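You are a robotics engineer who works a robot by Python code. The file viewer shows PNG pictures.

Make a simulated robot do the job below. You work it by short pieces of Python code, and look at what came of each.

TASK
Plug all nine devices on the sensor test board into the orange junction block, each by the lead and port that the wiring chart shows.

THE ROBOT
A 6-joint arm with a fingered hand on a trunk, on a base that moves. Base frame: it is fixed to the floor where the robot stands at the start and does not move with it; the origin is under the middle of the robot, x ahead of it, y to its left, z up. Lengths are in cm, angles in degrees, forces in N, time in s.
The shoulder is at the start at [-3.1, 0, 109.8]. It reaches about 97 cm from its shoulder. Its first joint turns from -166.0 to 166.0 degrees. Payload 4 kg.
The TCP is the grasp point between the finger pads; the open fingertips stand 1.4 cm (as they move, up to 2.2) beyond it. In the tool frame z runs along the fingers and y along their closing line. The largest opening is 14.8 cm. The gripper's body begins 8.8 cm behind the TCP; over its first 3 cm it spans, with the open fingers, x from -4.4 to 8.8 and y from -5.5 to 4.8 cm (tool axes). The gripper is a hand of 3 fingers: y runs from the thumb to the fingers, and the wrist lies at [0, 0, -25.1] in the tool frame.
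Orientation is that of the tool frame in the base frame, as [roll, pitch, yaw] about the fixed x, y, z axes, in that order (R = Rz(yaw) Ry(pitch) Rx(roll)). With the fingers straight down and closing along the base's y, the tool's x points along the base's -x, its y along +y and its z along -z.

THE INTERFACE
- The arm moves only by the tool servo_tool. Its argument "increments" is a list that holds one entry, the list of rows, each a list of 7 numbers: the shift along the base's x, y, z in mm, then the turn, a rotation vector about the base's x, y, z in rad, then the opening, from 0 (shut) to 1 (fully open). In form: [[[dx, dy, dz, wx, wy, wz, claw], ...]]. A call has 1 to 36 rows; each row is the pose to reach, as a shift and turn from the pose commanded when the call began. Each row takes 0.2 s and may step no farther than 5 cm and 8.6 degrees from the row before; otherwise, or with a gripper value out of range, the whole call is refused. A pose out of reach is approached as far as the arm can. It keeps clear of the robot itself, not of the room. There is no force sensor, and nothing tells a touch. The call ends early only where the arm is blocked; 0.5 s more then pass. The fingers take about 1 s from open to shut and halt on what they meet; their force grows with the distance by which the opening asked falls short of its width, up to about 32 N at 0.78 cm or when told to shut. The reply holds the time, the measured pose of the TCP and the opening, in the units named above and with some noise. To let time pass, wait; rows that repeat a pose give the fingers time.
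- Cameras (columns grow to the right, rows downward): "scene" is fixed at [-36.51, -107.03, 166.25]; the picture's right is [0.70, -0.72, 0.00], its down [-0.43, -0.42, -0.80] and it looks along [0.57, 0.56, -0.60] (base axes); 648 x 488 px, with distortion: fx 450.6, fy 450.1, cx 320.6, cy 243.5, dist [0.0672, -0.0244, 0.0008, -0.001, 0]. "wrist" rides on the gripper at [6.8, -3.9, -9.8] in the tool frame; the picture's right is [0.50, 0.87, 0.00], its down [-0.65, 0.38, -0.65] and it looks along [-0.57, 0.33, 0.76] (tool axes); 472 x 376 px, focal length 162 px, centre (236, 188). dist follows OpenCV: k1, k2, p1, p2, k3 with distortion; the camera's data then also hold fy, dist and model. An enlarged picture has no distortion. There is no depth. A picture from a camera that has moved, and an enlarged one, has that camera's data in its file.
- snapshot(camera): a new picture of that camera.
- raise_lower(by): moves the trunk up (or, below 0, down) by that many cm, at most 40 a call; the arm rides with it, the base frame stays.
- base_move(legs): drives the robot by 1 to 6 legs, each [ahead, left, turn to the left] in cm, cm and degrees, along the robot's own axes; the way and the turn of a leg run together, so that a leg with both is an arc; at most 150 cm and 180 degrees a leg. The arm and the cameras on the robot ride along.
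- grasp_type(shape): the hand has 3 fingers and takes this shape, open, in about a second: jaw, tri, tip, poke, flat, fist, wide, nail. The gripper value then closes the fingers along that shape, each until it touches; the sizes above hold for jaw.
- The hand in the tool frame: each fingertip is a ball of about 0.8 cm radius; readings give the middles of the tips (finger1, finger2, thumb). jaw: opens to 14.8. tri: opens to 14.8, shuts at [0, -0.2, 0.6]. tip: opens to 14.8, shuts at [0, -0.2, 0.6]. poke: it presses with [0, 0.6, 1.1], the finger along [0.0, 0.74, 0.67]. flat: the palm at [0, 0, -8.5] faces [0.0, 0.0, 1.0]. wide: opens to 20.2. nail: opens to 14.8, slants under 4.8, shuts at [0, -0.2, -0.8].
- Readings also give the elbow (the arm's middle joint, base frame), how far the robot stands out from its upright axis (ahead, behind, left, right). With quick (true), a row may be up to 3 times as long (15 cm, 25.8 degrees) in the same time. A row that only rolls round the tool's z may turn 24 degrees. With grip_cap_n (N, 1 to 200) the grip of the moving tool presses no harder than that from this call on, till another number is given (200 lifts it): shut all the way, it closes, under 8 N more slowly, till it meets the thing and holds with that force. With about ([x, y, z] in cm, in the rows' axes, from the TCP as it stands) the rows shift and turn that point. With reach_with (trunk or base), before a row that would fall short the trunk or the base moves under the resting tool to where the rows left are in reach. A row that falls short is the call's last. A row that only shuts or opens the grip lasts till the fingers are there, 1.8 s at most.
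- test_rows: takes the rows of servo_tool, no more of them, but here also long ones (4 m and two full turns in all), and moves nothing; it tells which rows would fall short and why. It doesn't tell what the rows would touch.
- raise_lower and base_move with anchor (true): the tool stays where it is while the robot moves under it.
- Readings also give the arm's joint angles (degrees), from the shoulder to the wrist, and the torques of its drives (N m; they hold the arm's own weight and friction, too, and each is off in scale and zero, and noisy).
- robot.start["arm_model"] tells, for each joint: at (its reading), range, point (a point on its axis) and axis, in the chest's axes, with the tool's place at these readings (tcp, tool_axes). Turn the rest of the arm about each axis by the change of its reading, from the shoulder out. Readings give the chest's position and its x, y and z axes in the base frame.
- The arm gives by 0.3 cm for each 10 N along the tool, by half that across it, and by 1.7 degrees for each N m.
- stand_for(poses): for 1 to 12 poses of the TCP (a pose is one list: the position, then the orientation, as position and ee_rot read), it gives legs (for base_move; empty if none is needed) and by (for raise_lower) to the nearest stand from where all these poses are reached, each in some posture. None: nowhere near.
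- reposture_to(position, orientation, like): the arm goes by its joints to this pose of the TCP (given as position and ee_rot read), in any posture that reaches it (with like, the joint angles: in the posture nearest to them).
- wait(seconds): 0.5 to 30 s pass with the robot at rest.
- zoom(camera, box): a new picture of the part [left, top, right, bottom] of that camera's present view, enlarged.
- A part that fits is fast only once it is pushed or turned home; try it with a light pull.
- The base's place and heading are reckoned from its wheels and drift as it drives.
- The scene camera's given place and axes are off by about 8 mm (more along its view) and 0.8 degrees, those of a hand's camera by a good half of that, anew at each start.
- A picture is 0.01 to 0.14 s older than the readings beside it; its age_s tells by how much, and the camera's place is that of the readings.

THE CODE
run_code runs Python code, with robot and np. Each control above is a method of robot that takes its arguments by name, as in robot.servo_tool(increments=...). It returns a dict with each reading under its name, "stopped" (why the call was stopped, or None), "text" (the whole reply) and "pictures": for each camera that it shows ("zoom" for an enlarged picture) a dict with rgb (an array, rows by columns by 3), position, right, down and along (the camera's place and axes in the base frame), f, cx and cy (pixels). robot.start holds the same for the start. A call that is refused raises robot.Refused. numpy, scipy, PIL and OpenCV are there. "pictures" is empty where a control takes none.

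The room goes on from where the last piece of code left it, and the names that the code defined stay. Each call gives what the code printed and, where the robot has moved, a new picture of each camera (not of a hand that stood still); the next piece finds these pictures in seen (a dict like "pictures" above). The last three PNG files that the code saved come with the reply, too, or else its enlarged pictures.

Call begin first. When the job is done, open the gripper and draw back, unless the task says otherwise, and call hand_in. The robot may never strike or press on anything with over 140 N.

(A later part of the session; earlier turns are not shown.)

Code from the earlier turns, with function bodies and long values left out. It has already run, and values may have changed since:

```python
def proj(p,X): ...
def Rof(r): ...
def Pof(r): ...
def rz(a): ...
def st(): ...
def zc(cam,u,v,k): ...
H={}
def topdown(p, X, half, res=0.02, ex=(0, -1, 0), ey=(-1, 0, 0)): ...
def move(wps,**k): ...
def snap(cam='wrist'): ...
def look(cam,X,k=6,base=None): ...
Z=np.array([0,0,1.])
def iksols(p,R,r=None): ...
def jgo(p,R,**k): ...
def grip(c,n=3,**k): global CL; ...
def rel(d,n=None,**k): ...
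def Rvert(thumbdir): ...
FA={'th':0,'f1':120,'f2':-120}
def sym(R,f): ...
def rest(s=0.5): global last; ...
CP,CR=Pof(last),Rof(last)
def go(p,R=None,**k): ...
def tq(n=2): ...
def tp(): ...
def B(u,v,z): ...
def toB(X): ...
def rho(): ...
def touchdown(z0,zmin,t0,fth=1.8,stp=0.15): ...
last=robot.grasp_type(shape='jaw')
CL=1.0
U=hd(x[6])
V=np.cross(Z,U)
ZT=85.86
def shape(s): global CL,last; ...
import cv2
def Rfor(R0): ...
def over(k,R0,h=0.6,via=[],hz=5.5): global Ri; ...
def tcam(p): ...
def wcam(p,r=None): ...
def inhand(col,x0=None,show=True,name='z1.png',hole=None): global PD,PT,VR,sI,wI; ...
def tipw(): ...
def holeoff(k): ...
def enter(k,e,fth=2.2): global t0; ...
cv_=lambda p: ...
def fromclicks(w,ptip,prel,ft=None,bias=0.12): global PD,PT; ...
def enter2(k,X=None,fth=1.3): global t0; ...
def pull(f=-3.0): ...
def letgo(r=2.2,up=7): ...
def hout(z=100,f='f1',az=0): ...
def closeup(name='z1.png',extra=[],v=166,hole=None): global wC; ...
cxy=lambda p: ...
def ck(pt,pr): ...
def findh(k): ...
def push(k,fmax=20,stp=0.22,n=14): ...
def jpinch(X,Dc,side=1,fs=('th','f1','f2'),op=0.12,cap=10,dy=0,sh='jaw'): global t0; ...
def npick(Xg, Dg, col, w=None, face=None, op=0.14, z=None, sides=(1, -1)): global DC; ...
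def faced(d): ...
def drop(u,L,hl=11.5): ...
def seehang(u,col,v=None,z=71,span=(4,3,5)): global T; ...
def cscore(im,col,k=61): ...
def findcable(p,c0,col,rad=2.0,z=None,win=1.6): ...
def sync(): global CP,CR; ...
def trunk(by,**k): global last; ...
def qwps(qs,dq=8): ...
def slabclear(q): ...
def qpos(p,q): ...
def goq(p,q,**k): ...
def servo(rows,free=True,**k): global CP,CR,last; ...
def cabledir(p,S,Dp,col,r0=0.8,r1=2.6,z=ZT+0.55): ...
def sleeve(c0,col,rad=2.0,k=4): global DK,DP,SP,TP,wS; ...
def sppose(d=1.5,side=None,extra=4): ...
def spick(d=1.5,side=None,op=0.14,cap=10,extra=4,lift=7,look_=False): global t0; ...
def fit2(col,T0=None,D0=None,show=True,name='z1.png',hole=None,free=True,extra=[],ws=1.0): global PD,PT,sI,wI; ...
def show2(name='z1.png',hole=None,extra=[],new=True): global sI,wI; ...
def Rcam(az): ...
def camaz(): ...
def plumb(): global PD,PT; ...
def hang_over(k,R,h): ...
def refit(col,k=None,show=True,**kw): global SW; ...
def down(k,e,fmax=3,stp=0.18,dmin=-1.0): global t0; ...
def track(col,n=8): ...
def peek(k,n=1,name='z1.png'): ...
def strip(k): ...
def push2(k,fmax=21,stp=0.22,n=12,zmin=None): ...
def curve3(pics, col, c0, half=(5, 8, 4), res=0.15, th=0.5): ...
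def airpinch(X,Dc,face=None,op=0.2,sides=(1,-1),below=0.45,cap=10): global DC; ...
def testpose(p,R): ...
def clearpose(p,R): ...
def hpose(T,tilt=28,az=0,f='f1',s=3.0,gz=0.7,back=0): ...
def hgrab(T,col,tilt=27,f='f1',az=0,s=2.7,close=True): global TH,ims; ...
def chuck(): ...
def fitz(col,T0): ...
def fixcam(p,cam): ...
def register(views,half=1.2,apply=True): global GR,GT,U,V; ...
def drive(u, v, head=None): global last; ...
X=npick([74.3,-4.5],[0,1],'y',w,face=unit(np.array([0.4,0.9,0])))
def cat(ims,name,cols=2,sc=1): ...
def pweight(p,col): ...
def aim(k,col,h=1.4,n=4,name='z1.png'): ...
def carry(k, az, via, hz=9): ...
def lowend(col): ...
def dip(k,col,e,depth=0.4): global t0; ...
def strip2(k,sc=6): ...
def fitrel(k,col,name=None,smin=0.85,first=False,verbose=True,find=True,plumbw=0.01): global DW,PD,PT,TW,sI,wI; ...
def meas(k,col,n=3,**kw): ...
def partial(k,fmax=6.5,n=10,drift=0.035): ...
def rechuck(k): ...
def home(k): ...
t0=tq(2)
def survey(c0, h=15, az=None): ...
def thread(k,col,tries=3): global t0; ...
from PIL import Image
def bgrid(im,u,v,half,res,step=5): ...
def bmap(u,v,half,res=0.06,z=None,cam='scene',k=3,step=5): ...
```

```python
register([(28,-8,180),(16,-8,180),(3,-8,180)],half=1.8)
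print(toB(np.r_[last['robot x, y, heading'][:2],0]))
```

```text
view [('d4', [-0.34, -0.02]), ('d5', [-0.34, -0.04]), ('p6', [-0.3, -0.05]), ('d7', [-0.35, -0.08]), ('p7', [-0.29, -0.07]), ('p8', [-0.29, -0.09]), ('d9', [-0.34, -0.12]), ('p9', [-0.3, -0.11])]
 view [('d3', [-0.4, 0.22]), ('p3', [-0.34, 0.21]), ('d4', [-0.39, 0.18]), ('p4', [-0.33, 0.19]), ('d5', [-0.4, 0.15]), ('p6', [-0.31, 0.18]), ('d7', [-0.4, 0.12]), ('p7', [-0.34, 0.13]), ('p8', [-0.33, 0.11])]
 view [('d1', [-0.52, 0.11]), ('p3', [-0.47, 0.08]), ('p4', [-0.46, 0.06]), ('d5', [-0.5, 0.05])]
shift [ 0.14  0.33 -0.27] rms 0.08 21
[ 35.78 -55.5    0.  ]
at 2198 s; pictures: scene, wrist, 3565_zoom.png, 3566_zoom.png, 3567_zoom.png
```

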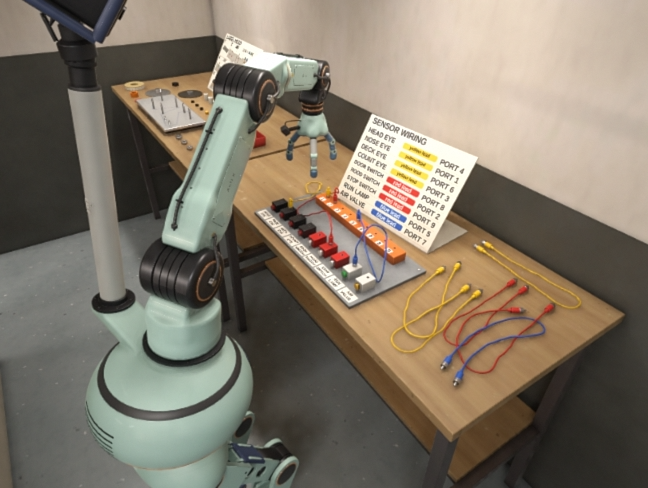

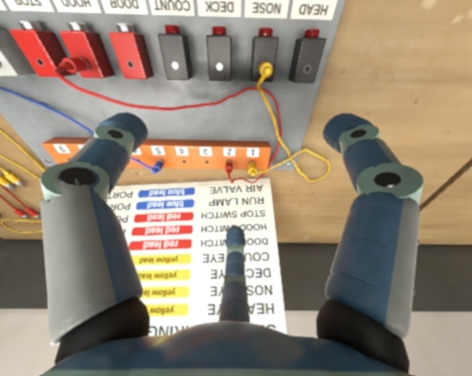

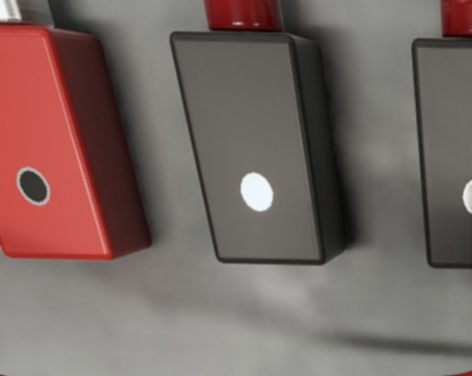

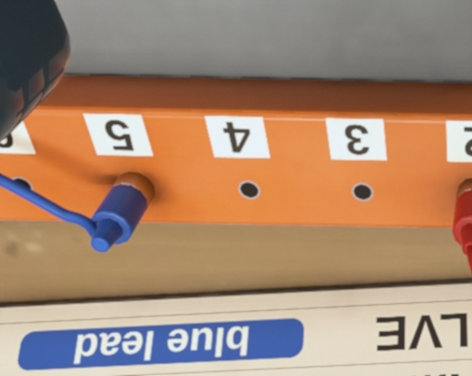

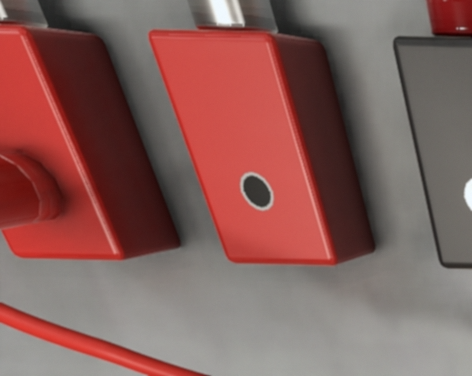

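```python
go(B(20,-8,112));jgo(B(54,-4,112),Rcam(167),claw=1.0);go(B(54,-2,102));rest()
a=bmap(55,-2,22,0.045,cam='wrist',k=2)
Image.fromarray(a).save('z1.png')
ims=[look('wrist',B(u,v,ZT),5)['rgb'] for u,v in [(54.6,-1.5),(55.2,-15),(60.8,-11)]]+[look('scene',B(u,v,ZT),6)['rgb'][56:432,88:560] for u,v in [(54.6,-1.5),(55.2,-15),(60.8,-11)]]
cat(ims,'z2.png',3,1.2)
```

```text
at 2205 s; pictures: scene, wrist, z1.png, z2.png
```

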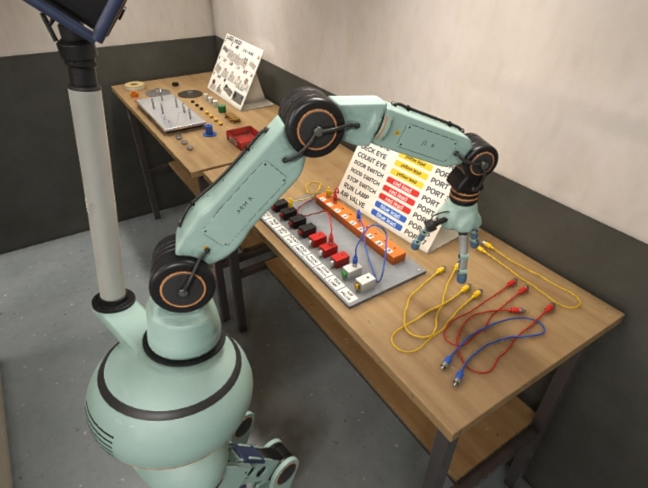

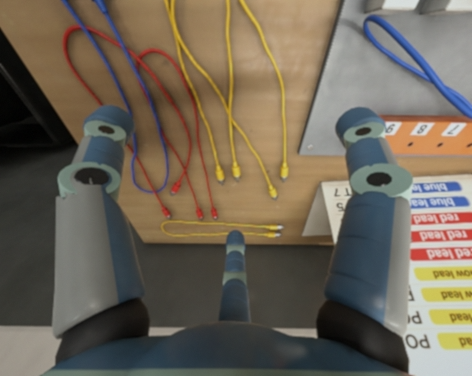

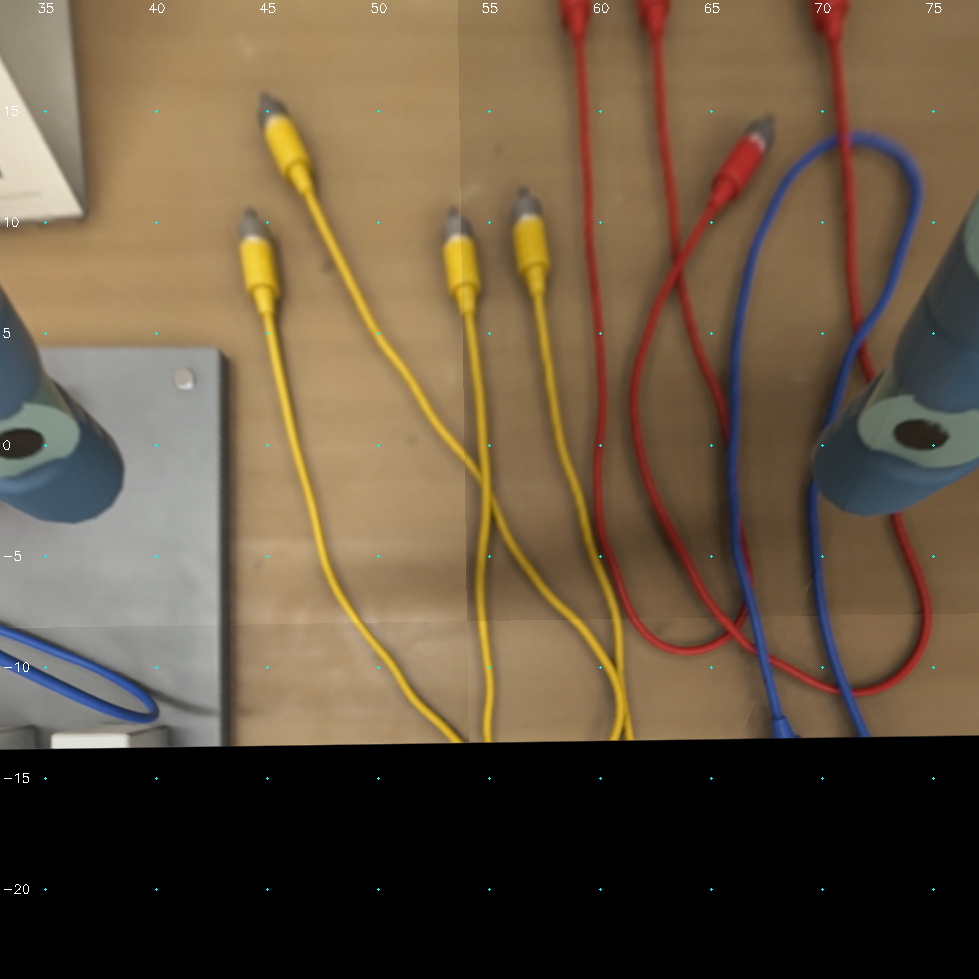

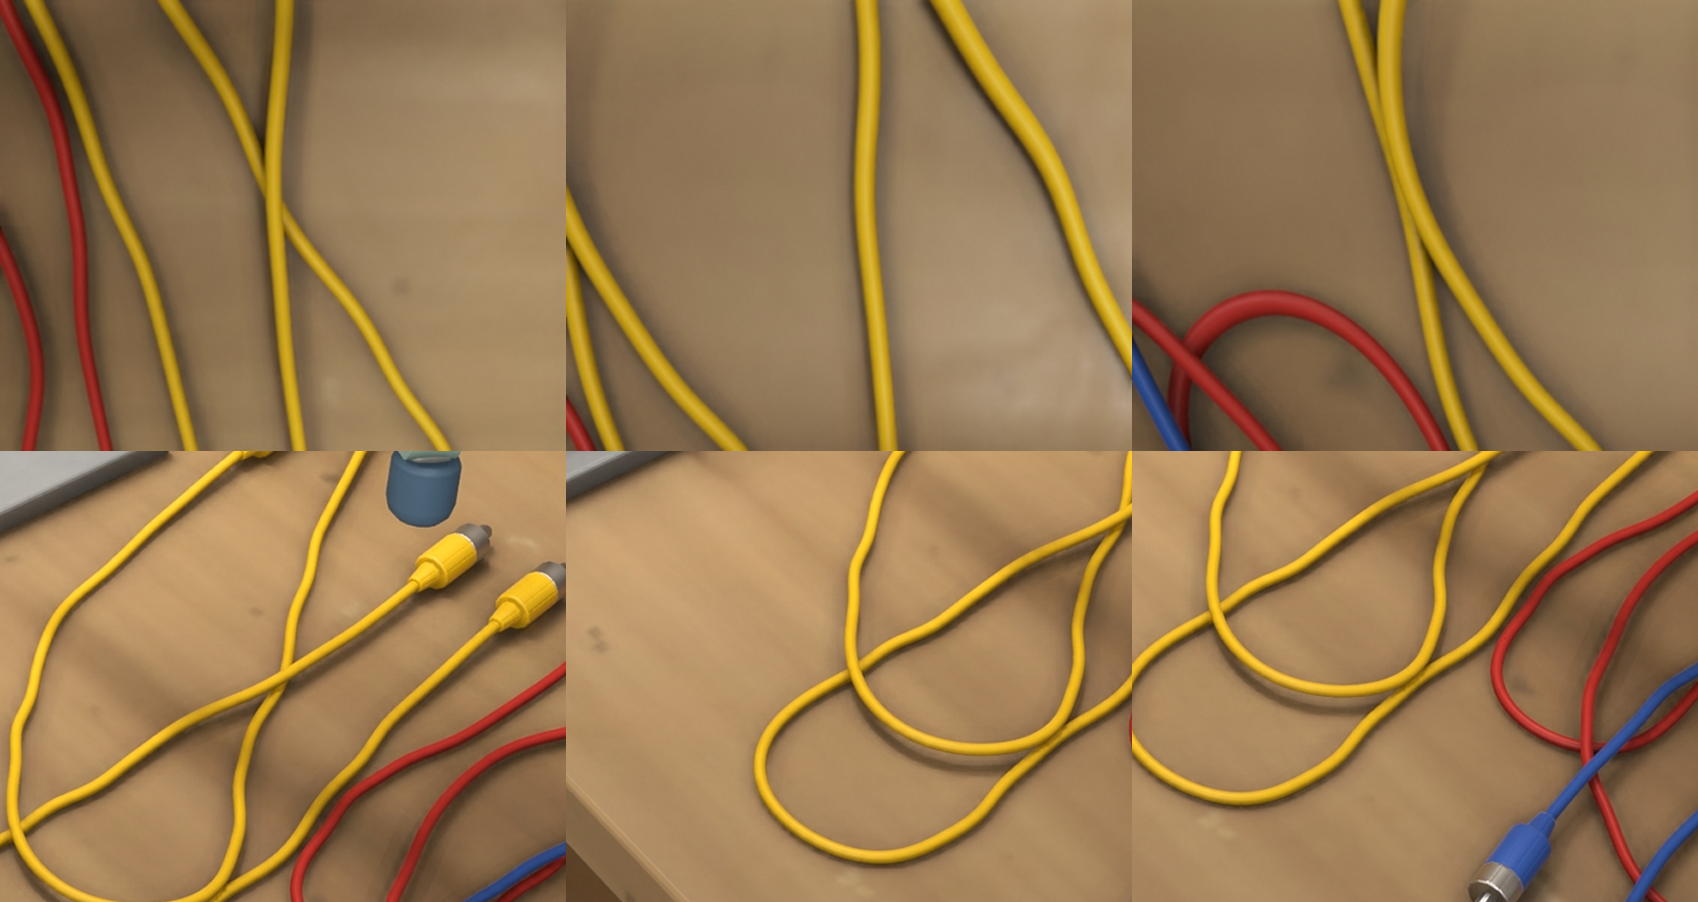

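```python
w=wcam(look('wrist',B(54.4,3,ZT),3))
X=npick(B(54.4,3.2,ZT),V,'yellow',w=w,face=rz(20)@V,op=0.12)
print(toB(X),toB(CP))
```

```text
Traceback (most recent call last):
  File "code218", line 2, in <module>
    X=npick(B(54.4,3.2,ZT),V,'yellow',w=w,face=rz(20)@V,op=0.12)
  File "code137", line 5, in npick
    X,Dc,sd=findcable(w or snap(),Xg,col,z=z);Dc=Dc*np.sign(Dc[:2]@np.array(Dg[:2]));dy=np.degrees(np.arctan2(np.cross(Dc,face)[2],Dc@face));best=None
            ~~~~~~~~~^^^^^^^^^^^^^^^^^^^^^^^^
  File "code138", line 6, in findcable
    im,P=topdown(p,[c0[0],c0[1],z],rad+win+0.5,0.04);S=cscore(np.ascontiguousarray(im),col)
                                                       ~~~~~~^^^^^^^^^^^^^^^^^^^^^^^^^^^^^^
  File "code138", line 3, in cscore
    return {'b':b-r,'r':r-g,'y':np.minimum(g-b,3*(g-r)+0.9)}[col]
           ~~~~~~~~~~~~~~~~~~~~~~~~~~~~~~~~~~~~~~~~~~~~~~~~~^^^^^
KeyError: 'yellow'
at 2205 s; pictures: 3594_zoom.png
```

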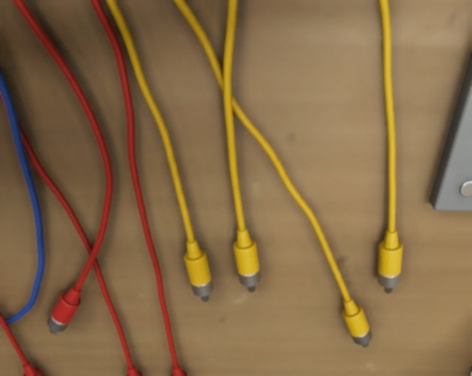

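```python
X=npick(B(54.4,3.4,ZT),V,'y',w=w,face=rz(20)@V,op=0.12)
print(toB(X),toB(CP))
cat([look('scene',X,6)['rgb'],zc('wrist',236,160,2)['rgb']],'z1.png',2,1) if False else None
a=look('scene',X,5)['rgb'];Image.fromarray(a).save('z1.png')
```

```text
cable [ 52.05 -71.71  86.06] [ 0.99 -0.11 -0.  ] sd 0.11 turn 13 (np.float64(64.59111388802847), -1, 'f2')
npinch f2 z 85.87 F 2.7 [0.96 1.07 0.98] 0.01
[54.4   3.4  86.06] [54.07  3.38 88.21]
at 2218 s; pictures: scene, wrist, z1.png
```

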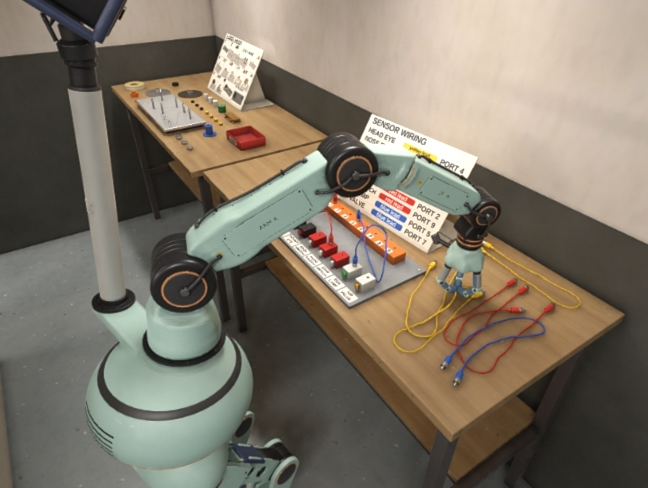

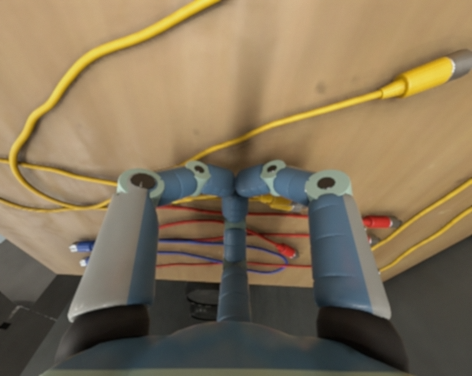

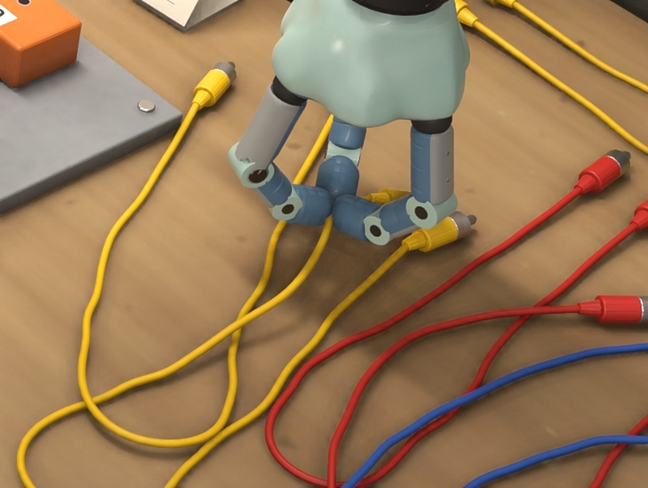

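```python
go(B(53.5,1,95),step=1.2);R=rz(12)@CR
go(B(50,-1,95),R,step=1.2);rest(1.5)
a=look('scene',CP-5*Z,5)['rgb']
go(B(50.3,-2,92.5),step=0.8,free=False);go(B(51,-5,89.5),step=0.8,free=False);go(B(51.5,-7,87),step=0.8,free=False);rest()
b=look('scene',CP,5)['rgb'];cat([a,b],'z1.png',2,1)
```

```text
at 2228 s; pictures: scene, wrist, z1.png
```

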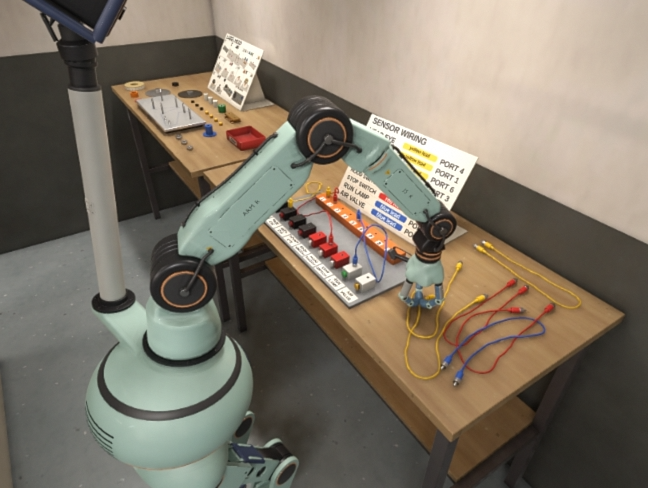

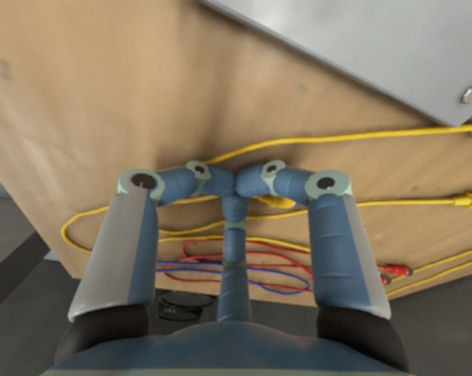

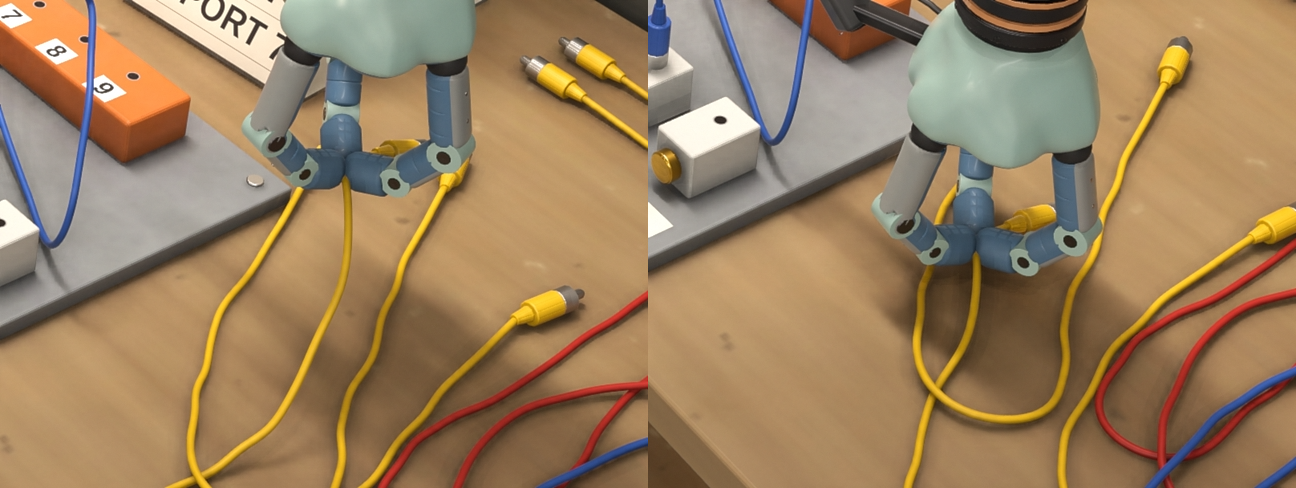

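```python
grip(0.16,n=3);rel([0,0,3],n=3,free=False);rel([0,0,6],n=3)
survey(B(47,2,0),15);
a=bmap(58,-5,24,0.05);Image.fromarray(a).save('z1.png')
im=sleeve(B(44.6,8.5,0),'y');Image.fromarray(im).save('z2.png');print(toB(SP))
```

```text
plug tip [ 61.32 -60.27  86.56] dir 7 fit 0.97 cable dir -166 score 0.73 bend -7
[42.81  5.43 86.56]
at 2235 s; pictures: scene, wrist, z1.png, z2.png
```

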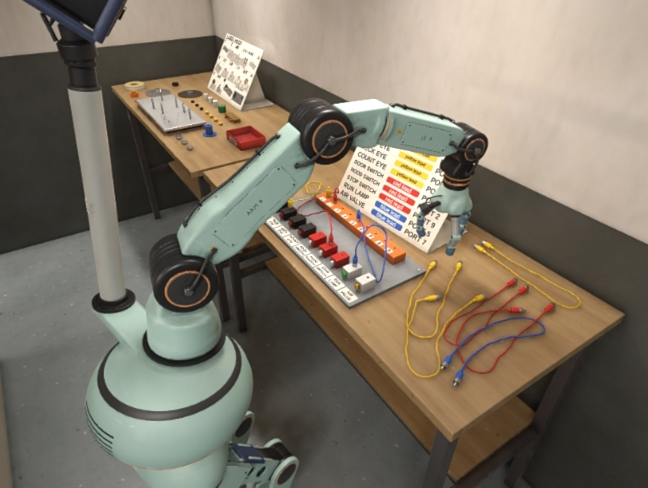

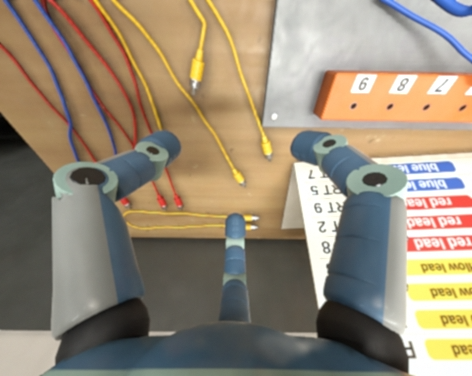

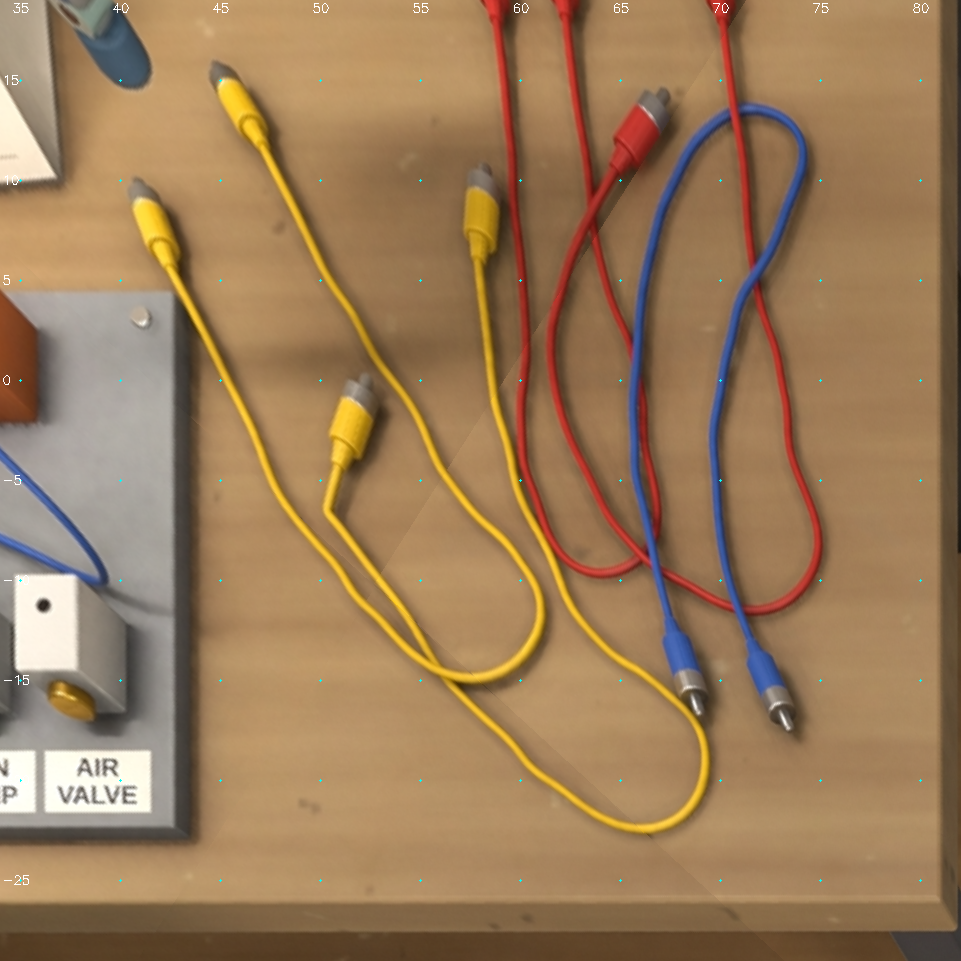

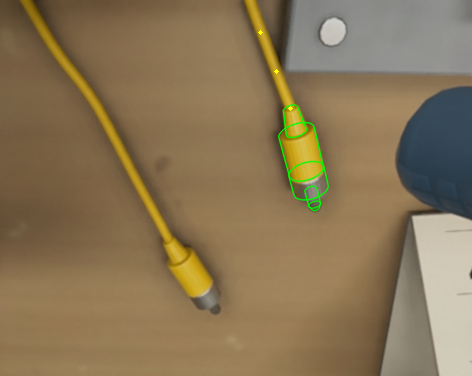

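```python
survey(B(47.5,7,0),14)
im=sleeve(B(45.8,13.5,0),'y');Image.fromarray(im).save('z2.png');print(toB(SP))
P,R,ff=sppose(1.5,-1);print(iksols(P,R),iksols(P+7*Z,R),iksols(hang_over('d4',Rcam(107),9),Rcam(107)))
```

```text
plug tip [ 66.04 -65.37  86.56] dir 17 fit 0.97 cable dir -168 score 0.87 bend 5
[47.41 11.52 86.56]
[ 22.98  60.08   0.    42.76   3.72  68.97 110.07] [ 23.33  55.86   0.    39.67   3.62  76.28 110.19] [-15.66  16.47   0.    94.35  -2.75  60.61  29.52]
at 2237 s; pictures: scene, wrist, z2.png
```

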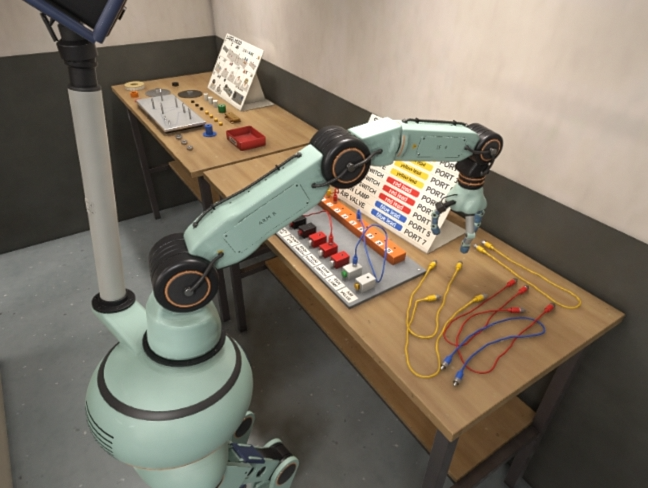

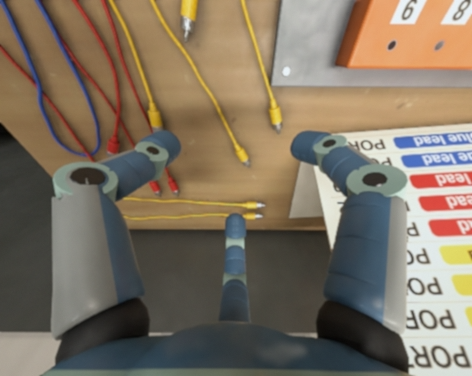

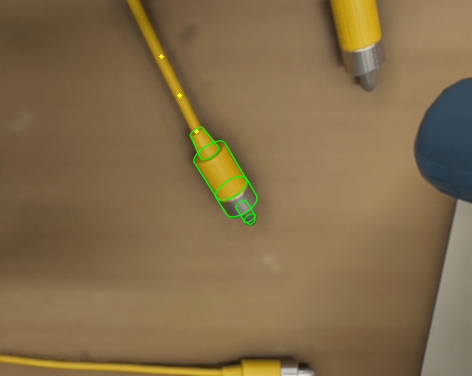

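```python
spick(1.5,-1)
def hanglook(name='z1.png'):
    a=look('scene',CP-2*Z,6)['rgb'];b=zc('wrist',236,160,2.5)['rgb'];cat([a[56:432,88:560],b],name,2,1.2)
hanglook()
```

```text
spick f1 z 85.96 F 4.0 [1.08 1.08 0.98] [0.91 0.8  0.62] 0.0 [23.3, 55.7, 0.0, 40.7, 3.6, 75.4, 110.2]
at 2258 s; pictures: scene, wrist, z1.png
```

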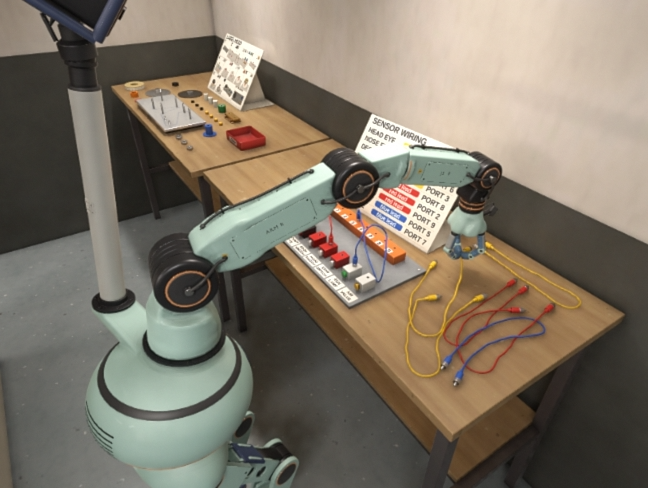

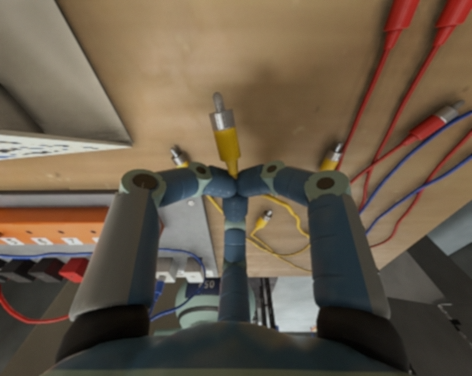

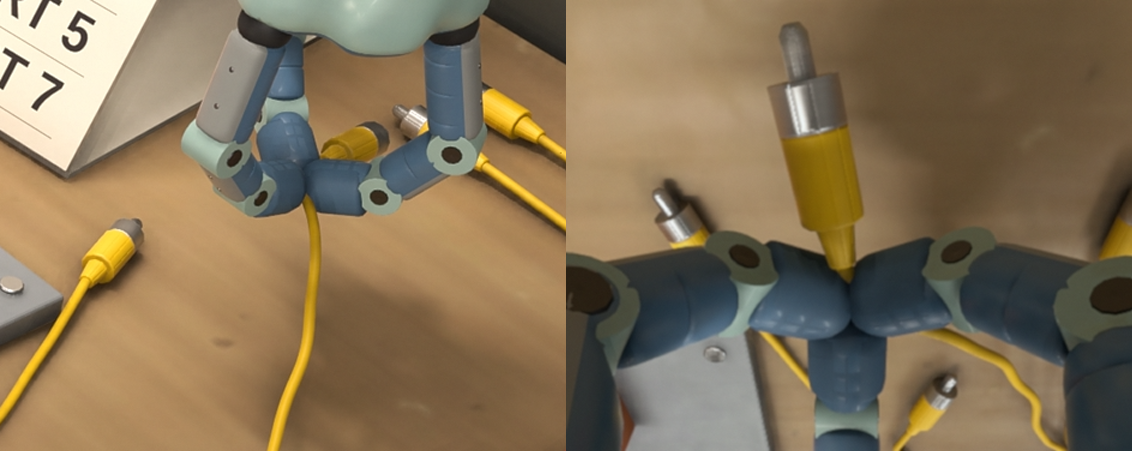

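```python
a=zc('wrist',234,172,6)['rgb'];b=look('scene',CP+0.5*Z,6)['rgb']
b=cv2.resize(b[150:340,205:443],(472,376),interpolation=cv2.INTER_CUBIC)
w=wcam(zc('wrist',236,150,3));
for s in (1.0,1.5,2.0):
    X=CP+CR@np.array([s*0.866,-s*0.5,-0.4]);print(s,proj(w,X))
c=w['rgb'].copy()
for s in (1.0,1.5,2.0,6.2):
    X=Pof(last)+Rof(last)@np.array([s*0.866,-s*0.5,-0.4]);cv2.circle(c,tuple(np.round(proj(w,X)).astype(int).tolist()),2,(0,255,255),-1)
cat([a,b,c],'z1.png',3,1.3); print([ (k,last[k]) for k in last if 'finger' in k or 'thumb' in k])
```

```text
1.0 [236.33 261.66]
1.5 [236.47 243.41]
2.0 [236.62 224.02]
[('fingertips', [[0.73, 0.54, -0.83], [-0.68, 0.43, -0.79], [-0.02, -0.62, -0.79]])]
at 2258 s; pictures: z1.png
```

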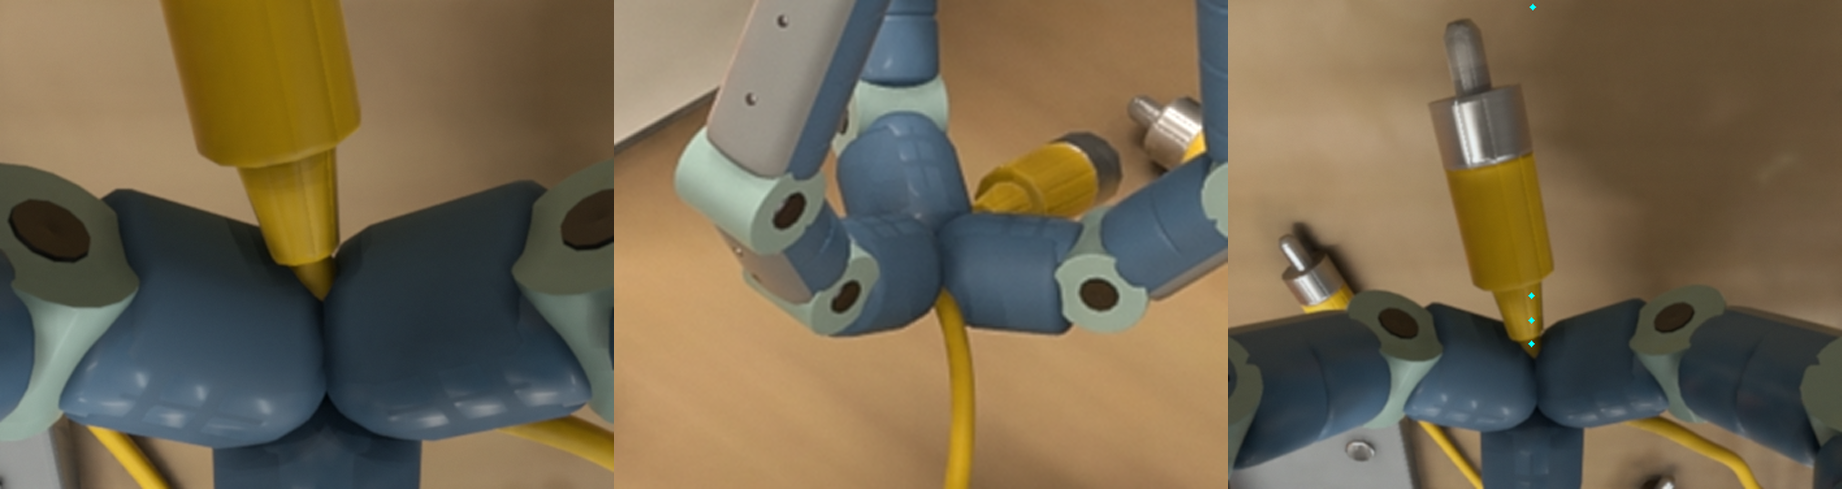

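```python
ims=[zc('wrist',236,150,2.5)['rgb']]
rest(3);ims.append(zc('wrist',236,150,2.5)['rgb'])
servo([[0,0,30,0,0,0,CL],[0,0,0,0,0,0,CL],[0,0,30,0,0,0,CL],[0,0,0,0,0,0,CL],[0,0,0,0,0,0,CL]]);rest(1)
ims.append(zc('wrist',236,150,2.5)['rgb']);cat(ims,'z1.png',3,1);print(rho())
```

```text
[0.91 0.8  0.62]
at 2263 s; pictures: scene, wrist, z1.png
```

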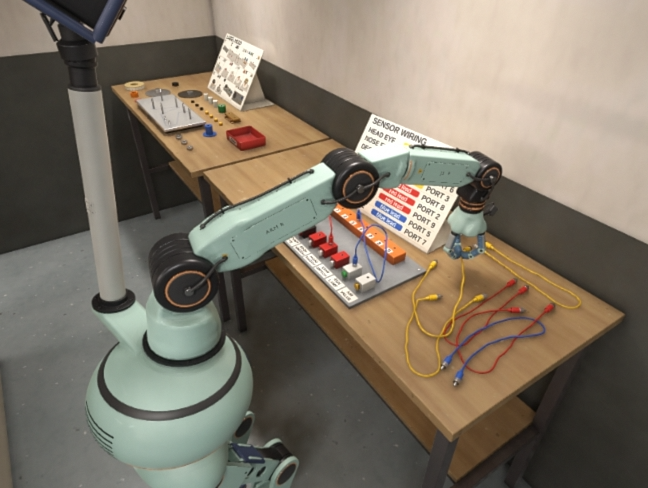

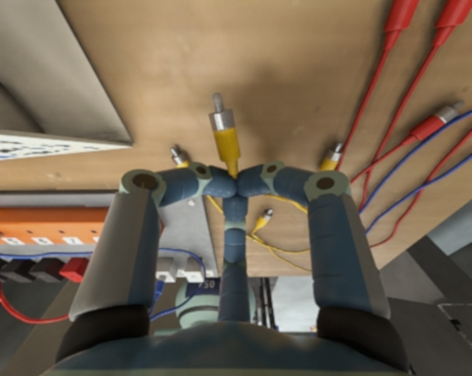

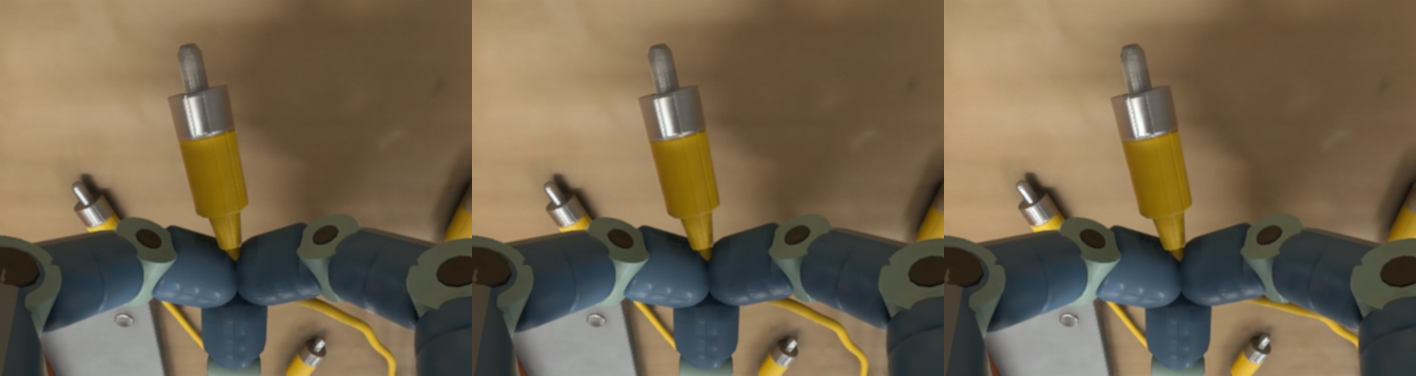

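```python
go(B(50,6,89.2),step=1.0);rest()
ims=[zc('wrist',236,150,2.5)['rgb']];r=[rho()]
for c in (5,2,1):
    grip(0,n=5,grip_cap_n=c);ims.append(zc('wrist',236,150,2.5)['rgb']);r.append(rho())
grip(0,n=3,grip_cap_n=10)
cat(ims,'z1.png',4,1);print(r)
```

```text
[array([0.91, 0.8 , 0.62]), array([0.91, 0.76, 0.62]), array([0.87, 0.95, 0.7 ]), array([0.87, 0.95, 0.8 ])]
at 2271 s; pictures: scene, wrist, z1.png
```

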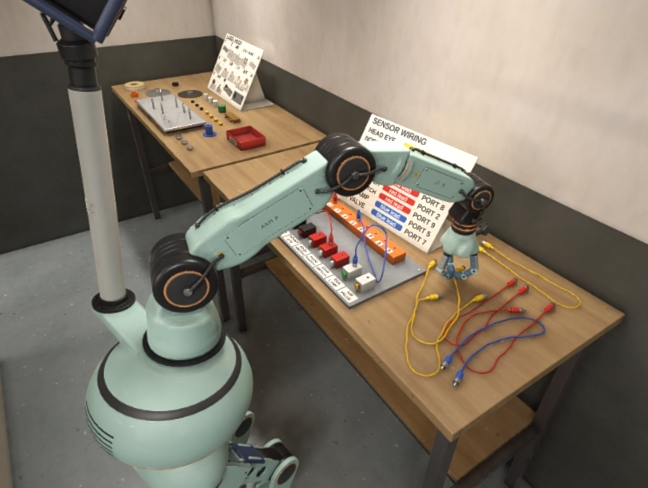

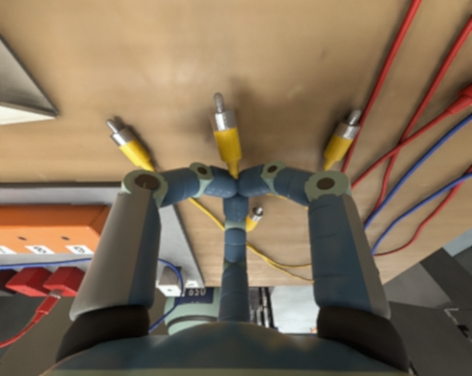

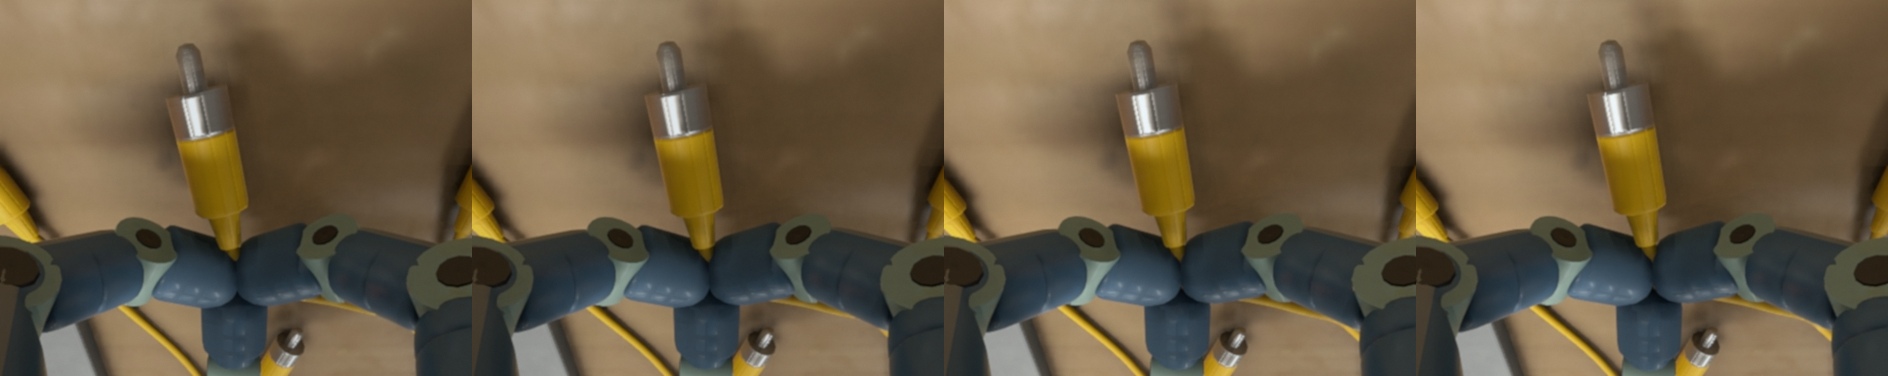

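```python
import linecache
go(B(50.5,3,86.6),step=0.8,free=False);grip(0.16,n=3);rel([0,0,3],n=3,free=False);rel([0,0,7],n=3)
go(CP+1*V,step=1);grip(0.5,n=4);rest()
im=sleeve(B(50.3,6.6,0),'y',2.5);print(toB(SP),toB(TP))
cat([im,look('scene',B(52,0,ZT),4)['rgb'][56:432,88:560]],'z1.png',2,1.3)
```

```text
plug tip [ 60.29 -66.58  86.56] dir -18 fit 0.97 cable dir 162 score 0.51 bend -0
[47.12  5.58 86.56] [47.53 10.26 86.56]
at 2280 s; pictures: scene, wrist, z1.png
```

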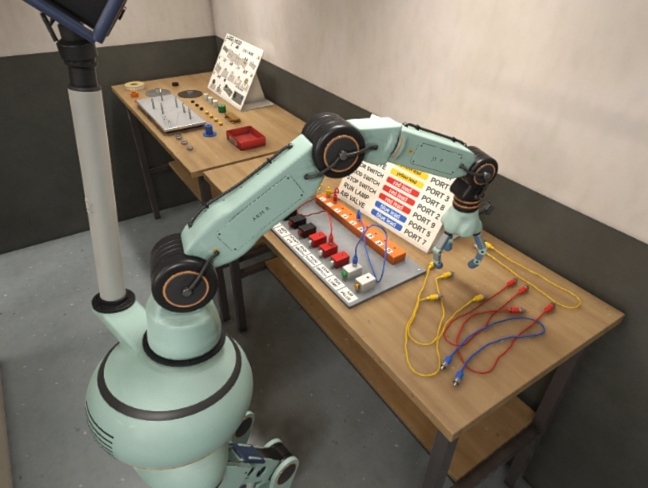

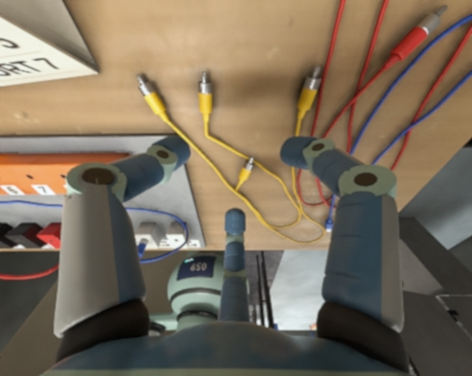

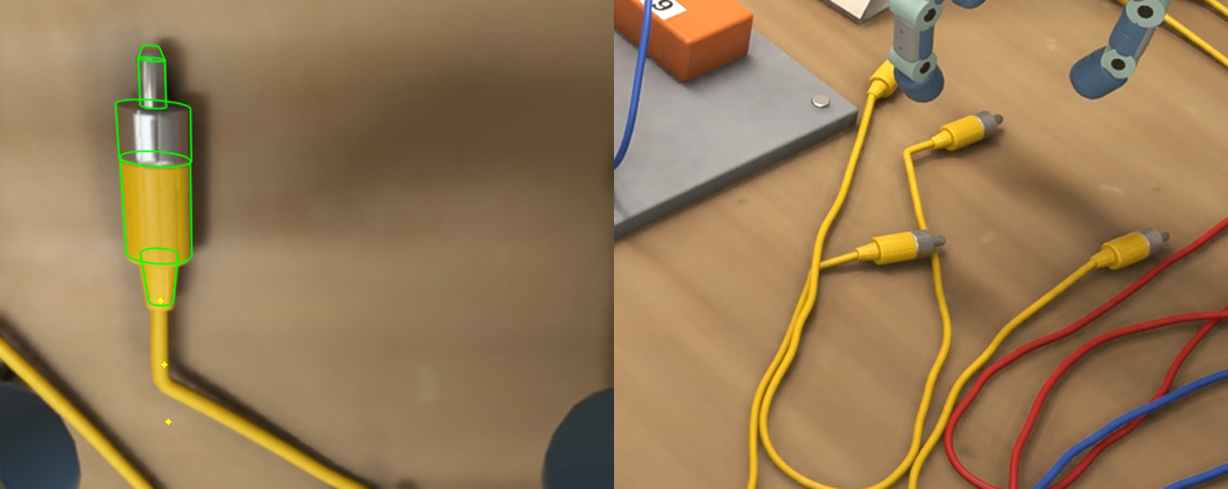

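```python
def bodypick(s=2.8,op=0.19,cap=6,sides=(1,-1),lift=3,dy=0):
    global t0
    X=TP-s*DP;best=None
    for side in sides:
        for ff in FA:
            R0=Rvert(side*np.cross(Z,DP));q=iksols(X,sym(R0,ff))
            if q is None or abs(q[6]-dy)>160: continue
            c=abs(q[6]-last['joint angles'][6])
            if best is None or c<best[0]: best=(c,R0,ff)
    _,R0,ff=best;R=sym(R0,ff);P=X+0.3*R0[:,1];P[2]=X[2]-0.45
    shape('nail');jgo(P+6*Z,R,claw=op,grip_cap_n=cap);go(P+2*Z,R);rest();t0=tq(2)
    F=touchdown(P[2]+0.25,P[2]-0.4,t0,2.0,0.15);z=Pof(last)[2]
    grip(0,n=3);r1=rho()
    if lift: rel([0,0,lift],n=4,free=False);rest()
    print('bodypick',ff,'z %.2f F %.1f'%(z,F[2]),r1,rho())
bodypick(lift=4);hanglook()
```

```text
bodypick th z 86.02 F 4.5 [1.46 1.56 1.75] [1.4  1.41 1.7 ]
at 2293 s; pictures: scene, wrist, z1.png
```

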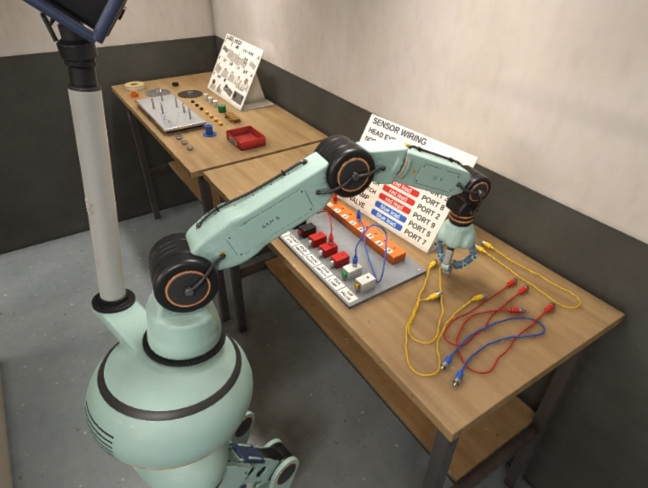

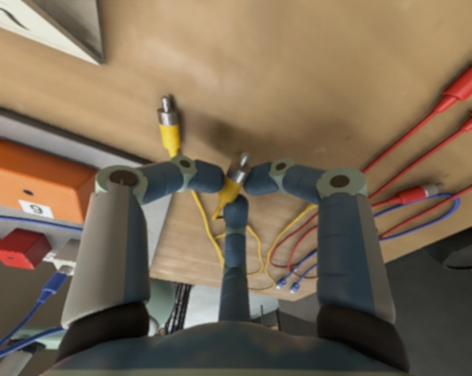

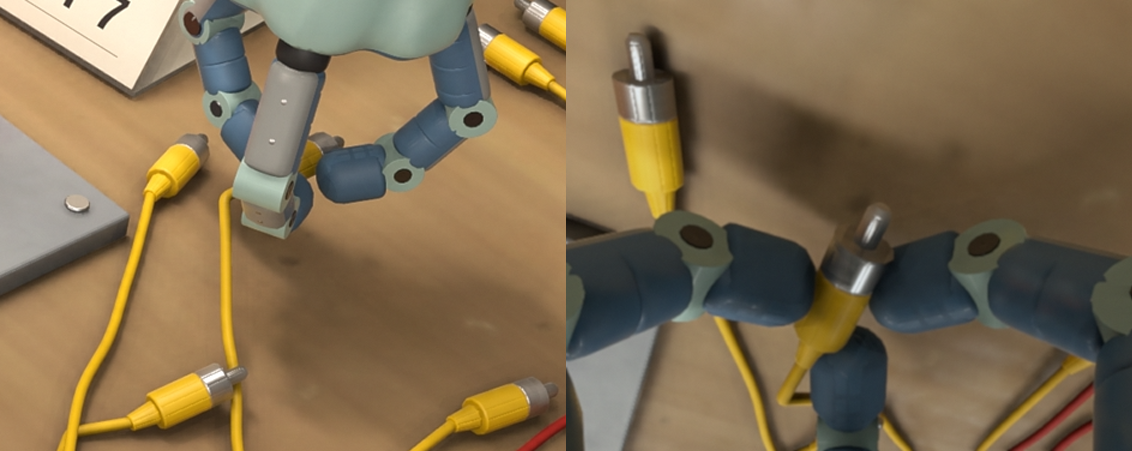

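```python
go(B(49.5,7.5,86.4),step=0.8,free=False);grip(0.22,n=3);rel([0,0,3],n=3,free=False);rel([0,0,7],n=3);grip(0.5,n=4);rest()
im=sleeve(B(49.5,7.5,0),'y',2.5);print(toB(SP),toB(TP));DK=-DP
spick(1.25,-1,lift=6)
a=look('scene',CP-2*Z,6)['rgb'];b=zc('wrist',236,160,3)['rgb'];cat([im,a[56:432,88:560],b],'z1.png',3,1.2)
```

```text
plug tip [ 60.07 -68.31  86.56] dir -17 fit 0.96 cable dir 166 score 0.55 bend -3
[48.96  5.75 86.56] [49.26 10.44 86.56]
spick f1 z 85.97 F 2.3 [0.97 1.08 1.02] [0.7 0.8 0.6] 0.0 [24.9, 44.3, 0.0, 65.1, 4.4, 62.4, 136.5]
at 2315 s; pictures: scene, wrist, z1.png
```

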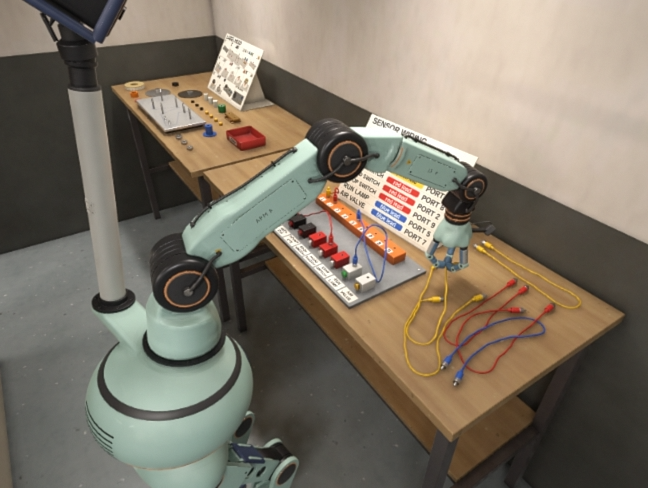

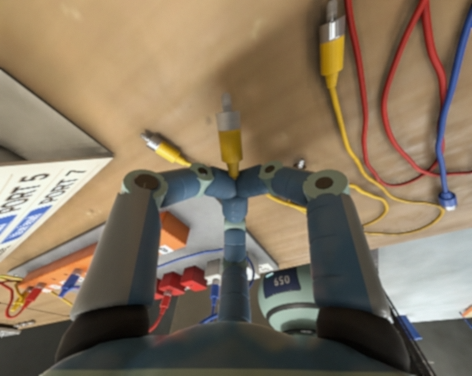

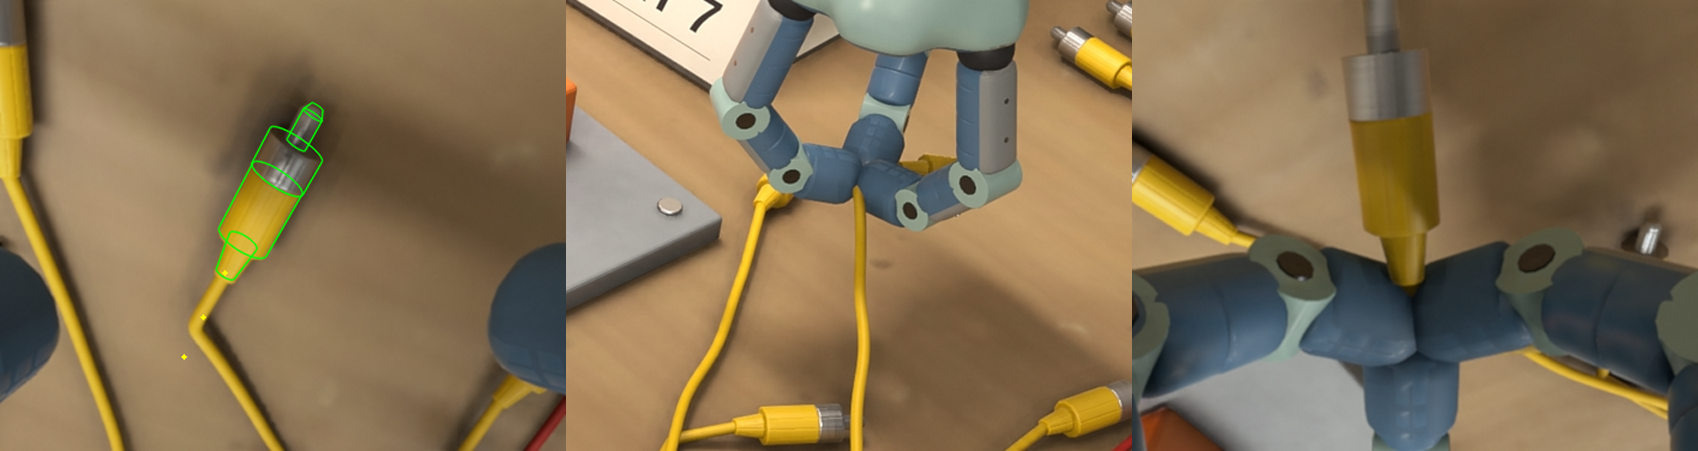

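```python
go(B(50,2,96),step=1.2)
a0=camaz();move([(B(50-4*s,2-2*s,96),Rcam(a0+(77-a0)*s)) for s in (0.25,0.5,0.75,1)],step=1.5,astep=7)
go(B(41,-0.3,93),step=1.0);rest()
print(camaz(),last['joint angles']);hanglook()
```

```text
77.23285304737642 [18.3, 33.9, 0.0, 82.6, 3.2, 54.8, 22.8]
at 2325 s; pictures: scene, wrist, z1.png
```

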